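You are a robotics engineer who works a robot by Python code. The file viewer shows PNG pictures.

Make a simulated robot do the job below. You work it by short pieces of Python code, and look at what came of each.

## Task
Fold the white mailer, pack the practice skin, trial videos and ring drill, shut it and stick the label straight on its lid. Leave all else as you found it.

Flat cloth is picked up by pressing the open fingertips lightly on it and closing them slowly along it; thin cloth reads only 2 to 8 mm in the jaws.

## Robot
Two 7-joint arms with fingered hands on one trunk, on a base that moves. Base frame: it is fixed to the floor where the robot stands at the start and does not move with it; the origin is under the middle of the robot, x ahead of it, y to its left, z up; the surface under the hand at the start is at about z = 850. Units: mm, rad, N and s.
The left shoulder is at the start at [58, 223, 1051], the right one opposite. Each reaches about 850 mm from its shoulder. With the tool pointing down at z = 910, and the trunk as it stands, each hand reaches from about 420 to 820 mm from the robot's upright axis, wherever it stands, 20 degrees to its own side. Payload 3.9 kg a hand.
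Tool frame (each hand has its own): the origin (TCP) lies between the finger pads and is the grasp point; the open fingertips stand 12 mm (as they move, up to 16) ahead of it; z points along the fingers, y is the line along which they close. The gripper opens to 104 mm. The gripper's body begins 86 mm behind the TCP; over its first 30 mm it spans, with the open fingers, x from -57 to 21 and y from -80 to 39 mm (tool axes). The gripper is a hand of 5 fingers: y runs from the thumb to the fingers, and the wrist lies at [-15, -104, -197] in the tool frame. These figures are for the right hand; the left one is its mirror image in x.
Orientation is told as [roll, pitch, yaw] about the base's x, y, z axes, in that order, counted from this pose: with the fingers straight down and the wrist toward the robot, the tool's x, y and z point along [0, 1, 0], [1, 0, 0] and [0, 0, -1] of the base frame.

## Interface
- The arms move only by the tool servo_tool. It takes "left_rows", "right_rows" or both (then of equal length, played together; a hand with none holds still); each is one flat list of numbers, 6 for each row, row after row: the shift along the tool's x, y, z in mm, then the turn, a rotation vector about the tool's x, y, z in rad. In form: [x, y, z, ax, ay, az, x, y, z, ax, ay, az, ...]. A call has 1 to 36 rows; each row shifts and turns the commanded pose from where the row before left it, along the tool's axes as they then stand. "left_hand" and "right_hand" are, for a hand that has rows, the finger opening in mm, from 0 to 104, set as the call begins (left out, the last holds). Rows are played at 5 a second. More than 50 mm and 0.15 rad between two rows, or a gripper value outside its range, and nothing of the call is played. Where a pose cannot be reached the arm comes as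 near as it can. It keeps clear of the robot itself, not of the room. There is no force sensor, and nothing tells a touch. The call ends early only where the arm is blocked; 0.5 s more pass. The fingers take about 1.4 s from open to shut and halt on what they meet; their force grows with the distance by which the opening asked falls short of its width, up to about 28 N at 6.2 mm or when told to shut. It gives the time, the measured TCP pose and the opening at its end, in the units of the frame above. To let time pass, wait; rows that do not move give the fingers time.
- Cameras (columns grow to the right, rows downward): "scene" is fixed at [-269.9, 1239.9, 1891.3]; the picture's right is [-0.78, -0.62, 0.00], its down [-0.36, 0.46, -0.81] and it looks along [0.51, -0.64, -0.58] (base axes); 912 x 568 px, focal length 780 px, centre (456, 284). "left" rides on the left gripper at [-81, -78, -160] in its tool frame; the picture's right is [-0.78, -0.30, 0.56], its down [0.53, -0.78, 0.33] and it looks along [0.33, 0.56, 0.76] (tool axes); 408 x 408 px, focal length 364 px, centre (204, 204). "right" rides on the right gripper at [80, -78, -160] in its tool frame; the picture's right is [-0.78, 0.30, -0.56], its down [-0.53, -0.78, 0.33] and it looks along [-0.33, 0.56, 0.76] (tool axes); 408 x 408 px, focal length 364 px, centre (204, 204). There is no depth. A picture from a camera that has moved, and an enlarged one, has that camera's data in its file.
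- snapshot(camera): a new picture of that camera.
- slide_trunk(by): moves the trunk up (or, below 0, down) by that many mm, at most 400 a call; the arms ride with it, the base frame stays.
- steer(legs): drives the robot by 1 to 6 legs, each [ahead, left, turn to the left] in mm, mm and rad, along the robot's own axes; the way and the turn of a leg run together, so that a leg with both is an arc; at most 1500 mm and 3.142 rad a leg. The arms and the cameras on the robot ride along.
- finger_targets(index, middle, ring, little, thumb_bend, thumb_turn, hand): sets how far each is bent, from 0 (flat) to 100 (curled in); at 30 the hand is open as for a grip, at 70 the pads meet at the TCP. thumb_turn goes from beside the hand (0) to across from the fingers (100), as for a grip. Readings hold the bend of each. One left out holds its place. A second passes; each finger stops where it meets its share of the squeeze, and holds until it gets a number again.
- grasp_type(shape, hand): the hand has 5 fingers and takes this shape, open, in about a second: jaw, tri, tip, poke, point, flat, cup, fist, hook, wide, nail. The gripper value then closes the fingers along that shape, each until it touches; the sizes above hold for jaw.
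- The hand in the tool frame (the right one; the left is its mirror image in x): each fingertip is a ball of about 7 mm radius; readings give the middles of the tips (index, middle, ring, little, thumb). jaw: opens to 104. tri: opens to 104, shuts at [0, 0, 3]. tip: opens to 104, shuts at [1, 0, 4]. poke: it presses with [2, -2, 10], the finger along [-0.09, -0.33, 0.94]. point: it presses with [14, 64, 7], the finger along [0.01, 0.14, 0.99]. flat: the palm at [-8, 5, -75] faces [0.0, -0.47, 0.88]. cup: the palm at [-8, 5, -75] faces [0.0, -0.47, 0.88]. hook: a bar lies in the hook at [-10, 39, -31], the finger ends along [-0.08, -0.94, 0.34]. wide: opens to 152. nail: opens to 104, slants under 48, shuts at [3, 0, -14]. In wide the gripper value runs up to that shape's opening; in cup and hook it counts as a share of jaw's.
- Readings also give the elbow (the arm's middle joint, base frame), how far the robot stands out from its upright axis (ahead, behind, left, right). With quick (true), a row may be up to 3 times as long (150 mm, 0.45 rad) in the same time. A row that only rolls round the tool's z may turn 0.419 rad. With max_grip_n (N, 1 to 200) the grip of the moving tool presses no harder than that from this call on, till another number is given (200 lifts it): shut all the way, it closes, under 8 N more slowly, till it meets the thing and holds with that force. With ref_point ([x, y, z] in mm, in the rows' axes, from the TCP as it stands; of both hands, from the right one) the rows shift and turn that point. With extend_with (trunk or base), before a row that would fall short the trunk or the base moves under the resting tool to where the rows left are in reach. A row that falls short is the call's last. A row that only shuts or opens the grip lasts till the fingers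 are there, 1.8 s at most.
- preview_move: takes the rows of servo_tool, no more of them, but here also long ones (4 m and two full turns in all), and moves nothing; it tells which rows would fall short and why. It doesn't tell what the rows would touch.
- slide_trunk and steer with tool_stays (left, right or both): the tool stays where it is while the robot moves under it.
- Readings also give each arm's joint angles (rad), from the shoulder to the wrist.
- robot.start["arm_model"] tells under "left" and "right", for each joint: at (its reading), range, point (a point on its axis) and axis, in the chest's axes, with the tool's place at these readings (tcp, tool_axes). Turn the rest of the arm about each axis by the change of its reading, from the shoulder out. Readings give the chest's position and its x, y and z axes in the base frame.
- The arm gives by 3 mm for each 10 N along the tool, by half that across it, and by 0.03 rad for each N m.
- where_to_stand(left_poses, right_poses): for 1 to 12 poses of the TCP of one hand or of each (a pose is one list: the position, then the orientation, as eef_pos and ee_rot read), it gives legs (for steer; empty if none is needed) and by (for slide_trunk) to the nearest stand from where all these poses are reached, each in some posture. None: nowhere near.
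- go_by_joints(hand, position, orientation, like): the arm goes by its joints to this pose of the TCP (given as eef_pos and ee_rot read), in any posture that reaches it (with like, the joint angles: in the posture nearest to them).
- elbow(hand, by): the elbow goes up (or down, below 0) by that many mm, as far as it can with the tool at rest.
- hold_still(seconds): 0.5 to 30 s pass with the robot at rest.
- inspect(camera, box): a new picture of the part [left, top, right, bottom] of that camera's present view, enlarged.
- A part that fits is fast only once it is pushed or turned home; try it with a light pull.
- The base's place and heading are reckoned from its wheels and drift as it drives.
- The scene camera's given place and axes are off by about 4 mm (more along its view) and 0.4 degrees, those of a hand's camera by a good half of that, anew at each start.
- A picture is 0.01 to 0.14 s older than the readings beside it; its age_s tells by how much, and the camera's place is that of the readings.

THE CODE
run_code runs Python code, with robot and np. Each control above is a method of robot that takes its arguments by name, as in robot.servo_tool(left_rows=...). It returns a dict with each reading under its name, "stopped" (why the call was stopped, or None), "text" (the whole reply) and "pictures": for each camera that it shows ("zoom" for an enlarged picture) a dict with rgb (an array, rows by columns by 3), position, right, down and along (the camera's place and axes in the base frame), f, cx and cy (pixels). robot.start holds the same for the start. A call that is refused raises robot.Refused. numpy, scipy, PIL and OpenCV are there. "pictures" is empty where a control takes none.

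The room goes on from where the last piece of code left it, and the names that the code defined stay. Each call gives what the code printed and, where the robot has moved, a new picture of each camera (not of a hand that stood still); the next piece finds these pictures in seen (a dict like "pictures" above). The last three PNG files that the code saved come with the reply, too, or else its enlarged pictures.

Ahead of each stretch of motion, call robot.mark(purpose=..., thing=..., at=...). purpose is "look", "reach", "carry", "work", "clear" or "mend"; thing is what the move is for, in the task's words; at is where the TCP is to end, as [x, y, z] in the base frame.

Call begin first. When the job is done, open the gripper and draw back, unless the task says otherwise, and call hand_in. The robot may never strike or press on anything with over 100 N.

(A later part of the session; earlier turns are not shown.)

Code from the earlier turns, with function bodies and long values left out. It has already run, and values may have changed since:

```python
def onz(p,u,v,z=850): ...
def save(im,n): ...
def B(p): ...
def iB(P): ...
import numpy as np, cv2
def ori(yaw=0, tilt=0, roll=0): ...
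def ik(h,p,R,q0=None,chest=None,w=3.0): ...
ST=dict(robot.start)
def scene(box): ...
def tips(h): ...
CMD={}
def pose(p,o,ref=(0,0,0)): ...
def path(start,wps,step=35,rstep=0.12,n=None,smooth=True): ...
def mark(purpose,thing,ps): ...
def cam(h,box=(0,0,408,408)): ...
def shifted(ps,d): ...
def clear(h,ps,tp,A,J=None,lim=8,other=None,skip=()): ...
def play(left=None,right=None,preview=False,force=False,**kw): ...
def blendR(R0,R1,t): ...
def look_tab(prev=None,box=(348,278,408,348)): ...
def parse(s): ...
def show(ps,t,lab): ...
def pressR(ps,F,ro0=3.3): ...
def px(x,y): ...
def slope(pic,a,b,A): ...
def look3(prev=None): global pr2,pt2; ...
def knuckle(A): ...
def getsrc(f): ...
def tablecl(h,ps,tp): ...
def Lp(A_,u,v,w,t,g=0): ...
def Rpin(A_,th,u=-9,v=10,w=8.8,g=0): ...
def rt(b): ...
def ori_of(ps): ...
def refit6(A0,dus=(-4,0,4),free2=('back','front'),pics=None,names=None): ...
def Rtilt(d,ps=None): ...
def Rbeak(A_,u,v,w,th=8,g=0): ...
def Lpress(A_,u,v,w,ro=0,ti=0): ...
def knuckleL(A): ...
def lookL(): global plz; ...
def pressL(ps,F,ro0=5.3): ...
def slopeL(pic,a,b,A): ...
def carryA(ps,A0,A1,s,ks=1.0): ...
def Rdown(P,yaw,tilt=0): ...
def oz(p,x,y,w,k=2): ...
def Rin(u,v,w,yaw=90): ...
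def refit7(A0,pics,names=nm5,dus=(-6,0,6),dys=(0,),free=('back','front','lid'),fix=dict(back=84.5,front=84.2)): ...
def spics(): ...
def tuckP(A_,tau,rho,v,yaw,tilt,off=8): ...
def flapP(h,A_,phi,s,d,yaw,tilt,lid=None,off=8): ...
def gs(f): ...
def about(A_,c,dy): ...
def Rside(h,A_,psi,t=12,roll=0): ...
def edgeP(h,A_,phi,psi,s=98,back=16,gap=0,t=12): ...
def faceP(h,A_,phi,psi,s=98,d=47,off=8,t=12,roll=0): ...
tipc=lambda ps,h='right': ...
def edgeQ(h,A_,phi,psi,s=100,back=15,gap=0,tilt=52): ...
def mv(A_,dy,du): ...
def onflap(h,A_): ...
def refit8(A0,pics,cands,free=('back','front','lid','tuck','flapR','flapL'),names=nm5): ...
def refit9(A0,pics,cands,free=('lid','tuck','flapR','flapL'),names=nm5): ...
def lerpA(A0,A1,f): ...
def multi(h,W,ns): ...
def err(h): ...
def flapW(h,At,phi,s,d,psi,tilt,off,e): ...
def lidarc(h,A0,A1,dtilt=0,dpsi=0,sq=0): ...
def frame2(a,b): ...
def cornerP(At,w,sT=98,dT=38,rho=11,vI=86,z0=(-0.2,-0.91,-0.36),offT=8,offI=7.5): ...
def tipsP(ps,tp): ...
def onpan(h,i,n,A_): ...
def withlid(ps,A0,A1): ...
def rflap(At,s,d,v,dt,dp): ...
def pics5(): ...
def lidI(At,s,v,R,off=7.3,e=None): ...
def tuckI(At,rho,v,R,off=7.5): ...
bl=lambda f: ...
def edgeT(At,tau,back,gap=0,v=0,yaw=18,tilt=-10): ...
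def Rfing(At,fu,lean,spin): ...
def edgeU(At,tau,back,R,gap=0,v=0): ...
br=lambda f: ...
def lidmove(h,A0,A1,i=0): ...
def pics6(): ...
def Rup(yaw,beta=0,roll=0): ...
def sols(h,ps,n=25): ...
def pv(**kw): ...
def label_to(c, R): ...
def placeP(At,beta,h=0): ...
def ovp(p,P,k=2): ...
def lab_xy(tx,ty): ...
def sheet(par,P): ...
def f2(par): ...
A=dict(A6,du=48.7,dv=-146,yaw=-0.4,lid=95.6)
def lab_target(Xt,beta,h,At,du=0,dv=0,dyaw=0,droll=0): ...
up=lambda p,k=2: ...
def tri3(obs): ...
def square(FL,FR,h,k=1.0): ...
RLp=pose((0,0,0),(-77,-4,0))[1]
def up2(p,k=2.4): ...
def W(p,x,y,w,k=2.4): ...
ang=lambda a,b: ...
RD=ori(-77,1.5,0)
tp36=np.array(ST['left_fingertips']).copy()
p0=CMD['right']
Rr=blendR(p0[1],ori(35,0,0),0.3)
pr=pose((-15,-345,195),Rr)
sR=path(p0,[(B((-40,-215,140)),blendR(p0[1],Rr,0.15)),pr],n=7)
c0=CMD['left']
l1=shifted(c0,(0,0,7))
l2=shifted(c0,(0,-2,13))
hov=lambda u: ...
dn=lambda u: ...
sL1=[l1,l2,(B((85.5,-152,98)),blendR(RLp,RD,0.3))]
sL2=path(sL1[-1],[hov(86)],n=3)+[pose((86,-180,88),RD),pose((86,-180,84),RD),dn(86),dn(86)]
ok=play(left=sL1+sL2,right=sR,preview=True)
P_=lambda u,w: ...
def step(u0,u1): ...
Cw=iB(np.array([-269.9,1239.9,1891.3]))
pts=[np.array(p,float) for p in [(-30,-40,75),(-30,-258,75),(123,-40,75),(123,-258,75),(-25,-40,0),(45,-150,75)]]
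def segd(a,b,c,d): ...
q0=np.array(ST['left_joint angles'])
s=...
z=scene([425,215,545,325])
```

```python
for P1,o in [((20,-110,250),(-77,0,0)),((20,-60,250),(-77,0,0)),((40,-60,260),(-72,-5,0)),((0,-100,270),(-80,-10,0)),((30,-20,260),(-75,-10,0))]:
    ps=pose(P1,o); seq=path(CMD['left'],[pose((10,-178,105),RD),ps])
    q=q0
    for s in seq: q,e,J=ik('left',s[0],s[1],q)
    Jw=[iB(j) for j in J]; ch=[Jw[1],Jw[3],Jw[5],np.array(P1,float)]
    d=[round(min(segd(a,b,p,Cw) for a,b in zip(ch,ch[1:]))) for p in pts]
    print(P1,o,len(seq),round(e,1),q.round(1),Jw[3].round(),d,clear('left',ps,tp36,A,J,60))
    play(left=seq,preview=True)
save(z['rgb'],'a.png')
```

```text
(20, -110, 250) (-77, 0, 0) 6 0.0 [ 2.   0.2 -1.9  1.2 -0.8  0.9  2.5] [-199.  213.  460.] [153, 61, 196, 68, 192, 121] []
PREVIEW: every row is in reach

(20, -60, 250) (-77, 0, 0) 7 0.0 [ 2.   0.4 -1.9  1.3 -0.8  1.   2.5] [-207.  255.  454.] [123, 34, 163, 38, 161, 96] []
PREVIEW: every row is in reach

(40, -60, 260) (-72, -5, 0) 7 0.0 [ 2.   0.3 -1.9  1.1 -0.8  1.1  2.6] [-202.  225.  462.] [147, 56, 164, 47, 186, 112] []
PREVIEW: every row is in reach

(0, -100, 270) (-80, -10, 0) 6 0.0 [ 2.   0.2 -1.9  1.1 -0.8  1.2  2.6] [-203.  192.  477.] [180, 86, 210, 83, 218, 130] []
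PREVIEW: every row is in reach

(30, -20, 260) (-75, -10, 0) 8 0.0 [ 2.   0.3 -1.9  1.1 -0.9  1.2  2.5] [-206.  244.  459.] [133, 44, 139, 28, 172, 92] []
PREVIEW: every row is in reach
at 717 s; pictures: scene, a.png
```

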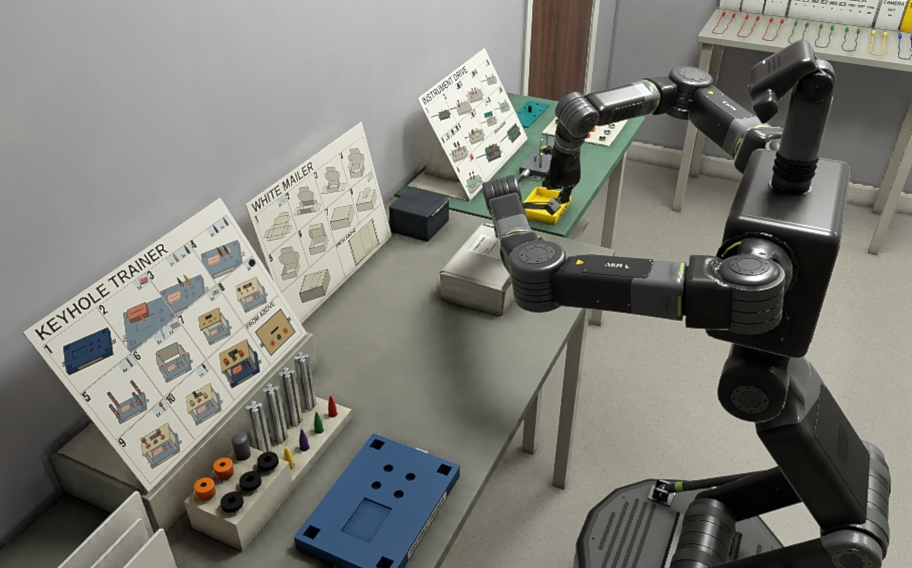

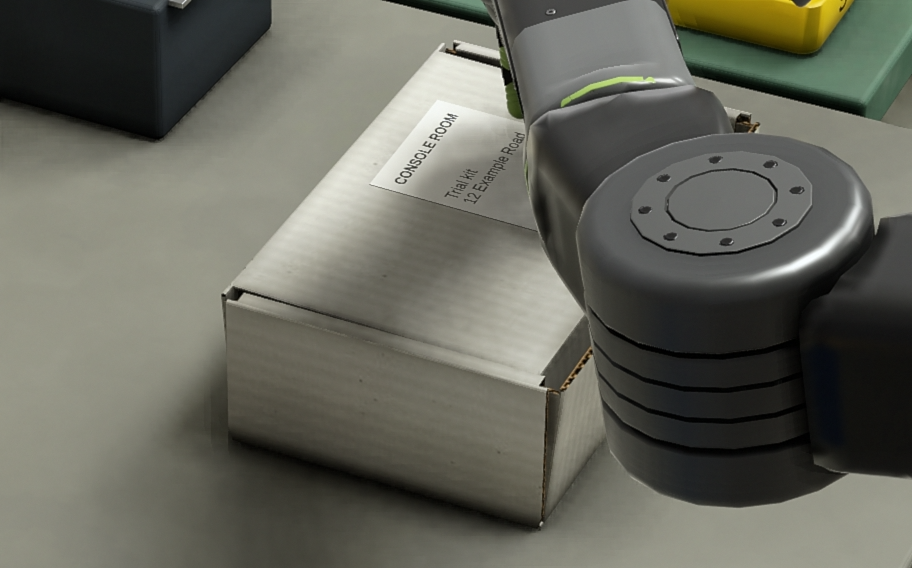

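```python
pe=pose((0,-100,275),(-80,-8,0))
mark('work','label',P_(10,79.2))
play(left=[P_(10,79.2),P_(10,79.2),P_(10,87),P_(10,100)])
mark('clear','white mailer',pe)
play(left=path(CMD['left'],[pose((8,-172,135),RD),pe],n=6),left_hand=104)
z=scene([425,205,560,325]); save(z['rgb'],'a.png')
l=cam('left'); save(up2(l),'b.png')
```

```text
NOTE ["left joints allow a turn about the tool's z of: [0.698, 0.0]"]
t 719.4
left [   6.7 -179.2   99.9] jaw 36.0  err [-3.3  0.8 -0.1] [ 0.2 -0.2 -0.2] q [ 1.47  0.13 -1.5   1.18 -1.48  0.93  2.76] elb [-177.  187.  301.]
right [ -10.2 -343.6  194.5] tri 96.8  err [ 4.8  1.4 -0.5] [ 0.1 -0.1  0.5] q [ 1.75  0.8  -1.61  1.83  1.34 -1.69 -1.55] elb [-258. -508.  376.]
NOTE ["left joints allow a turn about the tool's z of: [0.873, -0.175]"]
t 721.6
left [ -1.9 -98.5 274.2] jaw 97.3  err [-1.9  1.5 -0.8] [ 0.3 -0.1 -0.3] q [ 1.79  0.21 -1.4   1.17 -1.28  1.38  2.73] elb [-182.  210.  406.]
right [  -9.9 -343.5  194.3] tri 96.8  err [ 5.1  1.5 -0.7] [ 0.1 -0.1  0.5] q [ 1.75  0.8  -1.61  1.83  1.34 -1.69 -1.55] elb [-258. -508.  376.]
at 723 s; pictures: scene, left, a.png, b.png
```

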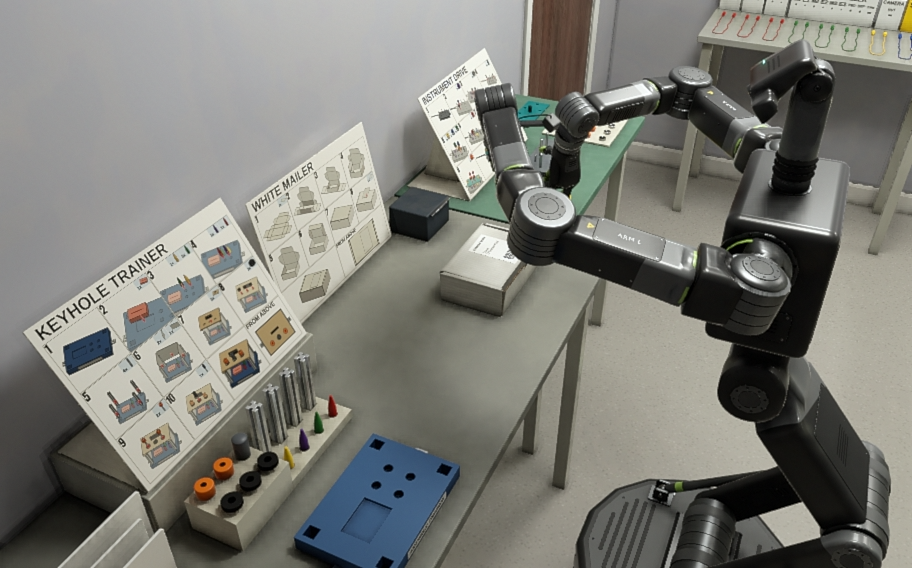

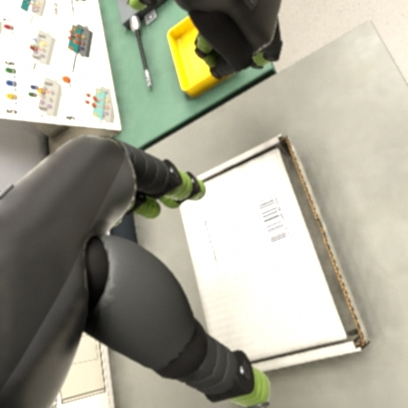

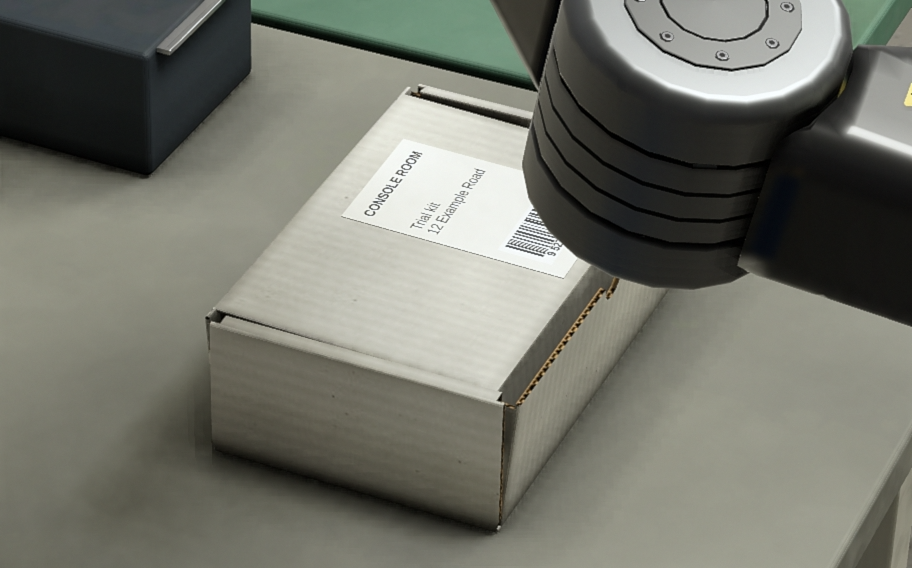

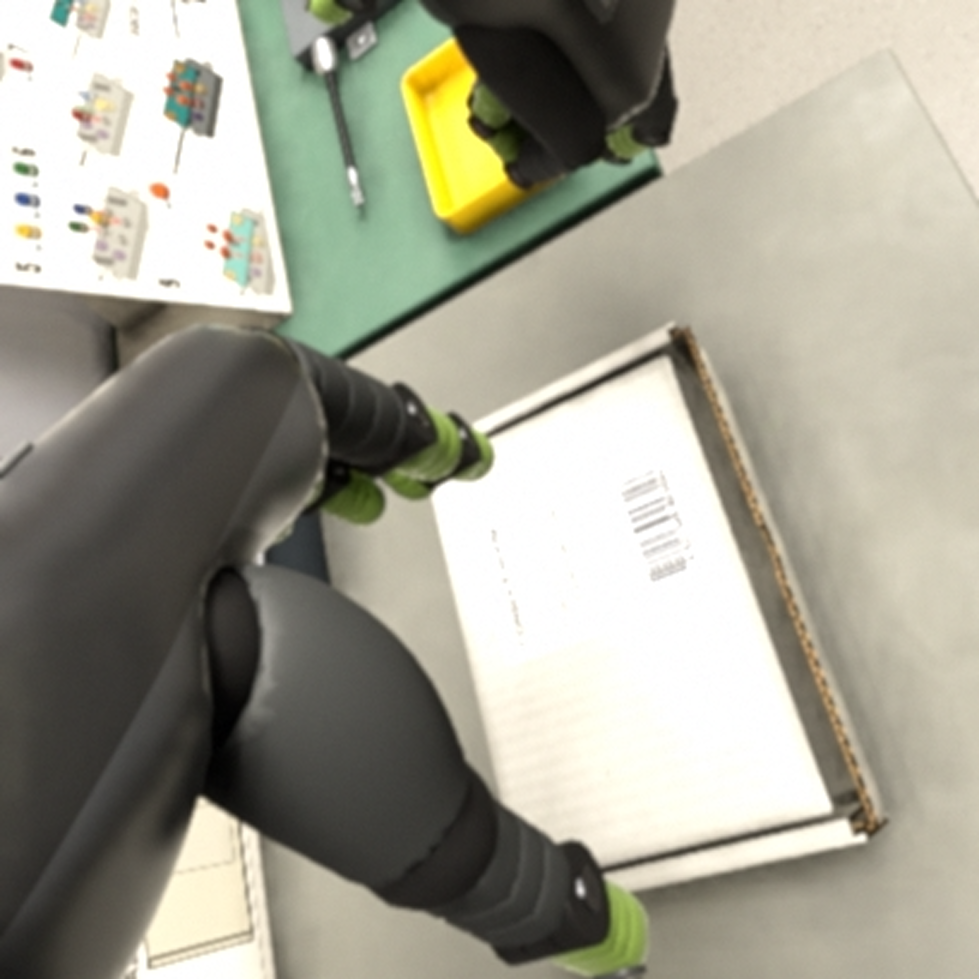

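```python
z1=scene([240,115,400,325]); save(z1['rgb'],'a.png')
now=robot.snapshot(camera='scene')['pictures']['scene']
st=robot.start['pictures']['scene']
im=np.vstack([st['rgb'],now['rgb']]); save(im,'b.png')
l=cam('left',(170,110,390,380)); save(up2(l),'c.png'); LZ2=l
```

```text
at 727 s; pictures: a.png, b.png, c.png
```

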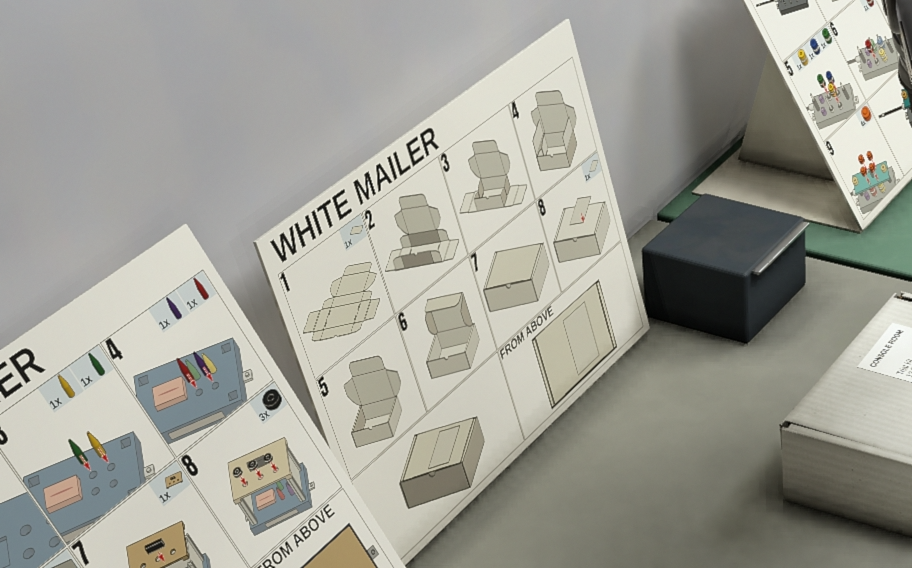

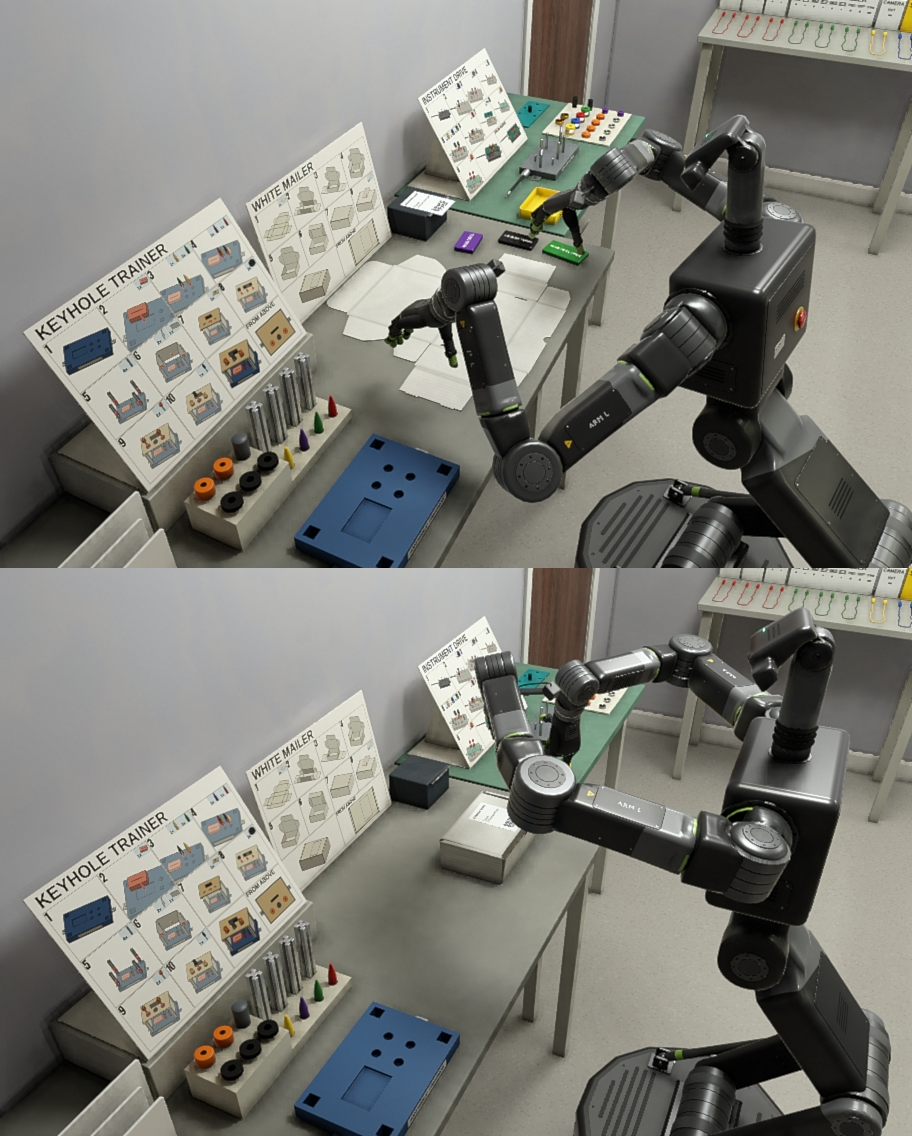

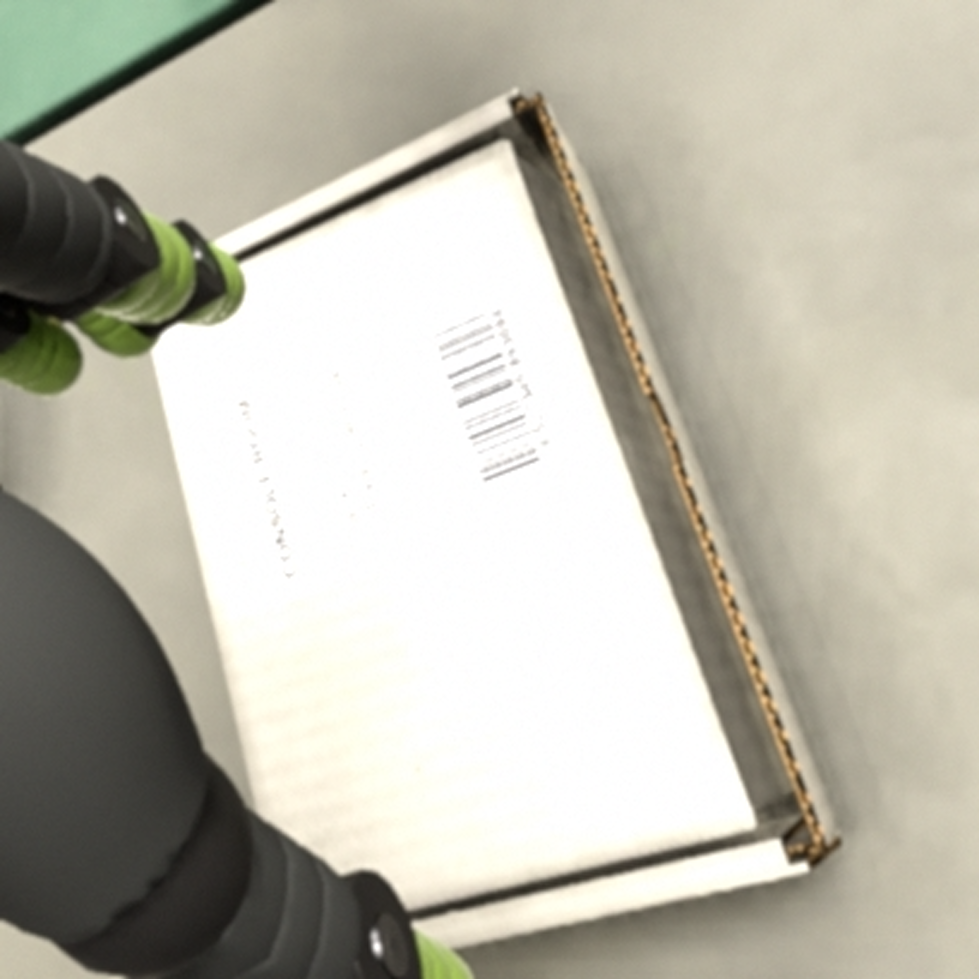

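```python
z=scene([436,220,536,300]); save(z['rgb'],'a.png'); SZ2=z
z2=scene([420,200,560,325])
```

```text
at 730 s; pictures: a.png
```

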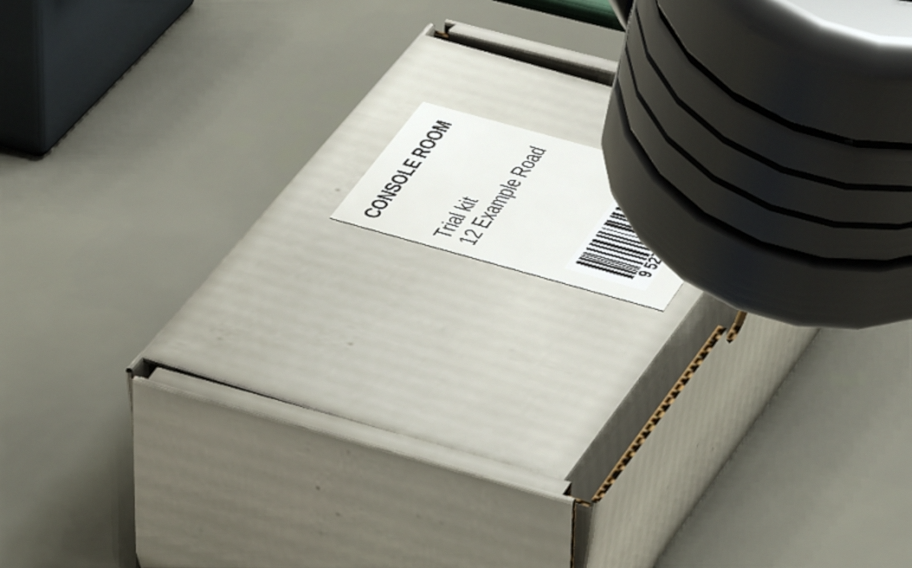

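```python
Ws=lambda x,y,w=73.5: iB(onz(SZ2,x,y,850+w))
fl,fr,nl=Ws(330,218),Ws(423,102),Ws(663,311)
bl,br=Ws(127,370),Ws(430,26); ll,lf=Ws(145,360),Ws(566,482); lf2=Ws(700,296)
print(fl.round(1),fr.round(1),nl.round(1))
print('label far edge',ang(fr,fl)-90,'lid back edge',ang(br,bl)-90,'lid front edge',ang(lf2,lf)-90)
print('label left edge',ang(nl,fl),'lid left edge',ang(lf,ll))
print(bl.round(1),br.round(1),lf.round(1),Ws(594,502).round(1))
print(tips('left').round(),tips('right').round())
save(SZ2['rgb'],'a.png')
```

```text
[ 105.1 -136.    73.5] [ 106.9 -212.2   73.5] [ -10.5 -132.8   73.5]
label far edge 1.3306792367627338 lid back edge -0.23357908144761552 lid front edge 0.48593779136209037
label left edge -1.5973015215836674 lid left edge -1.2591935192462766
[125.3 -32.3  73.5] [ 124.4 -257.1   73.5] [-18.6 -36.4  73.5] [-30.1 -30.7  73.5]
[[   1. -152.  262.]
 [  18. -154.  261.]
 [  34. -152.  266.]
 [  50. -149.  285.]
 [ -12.  -41.  281.]] [[ -41. -337.  146.]
 [ -31. -323.  143.]
 [ -29. -298.  228.]
 [ -28. -284.  232.]
 [  20. -360.  243.]]
at 730 s; pictures: a.png
```

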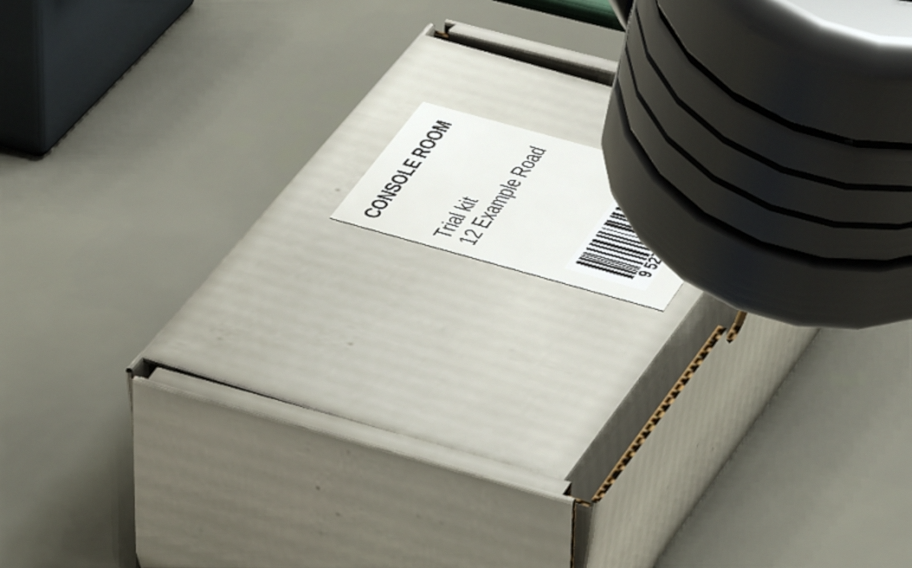

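Request:
hand_in()

```text
Handed in.
```

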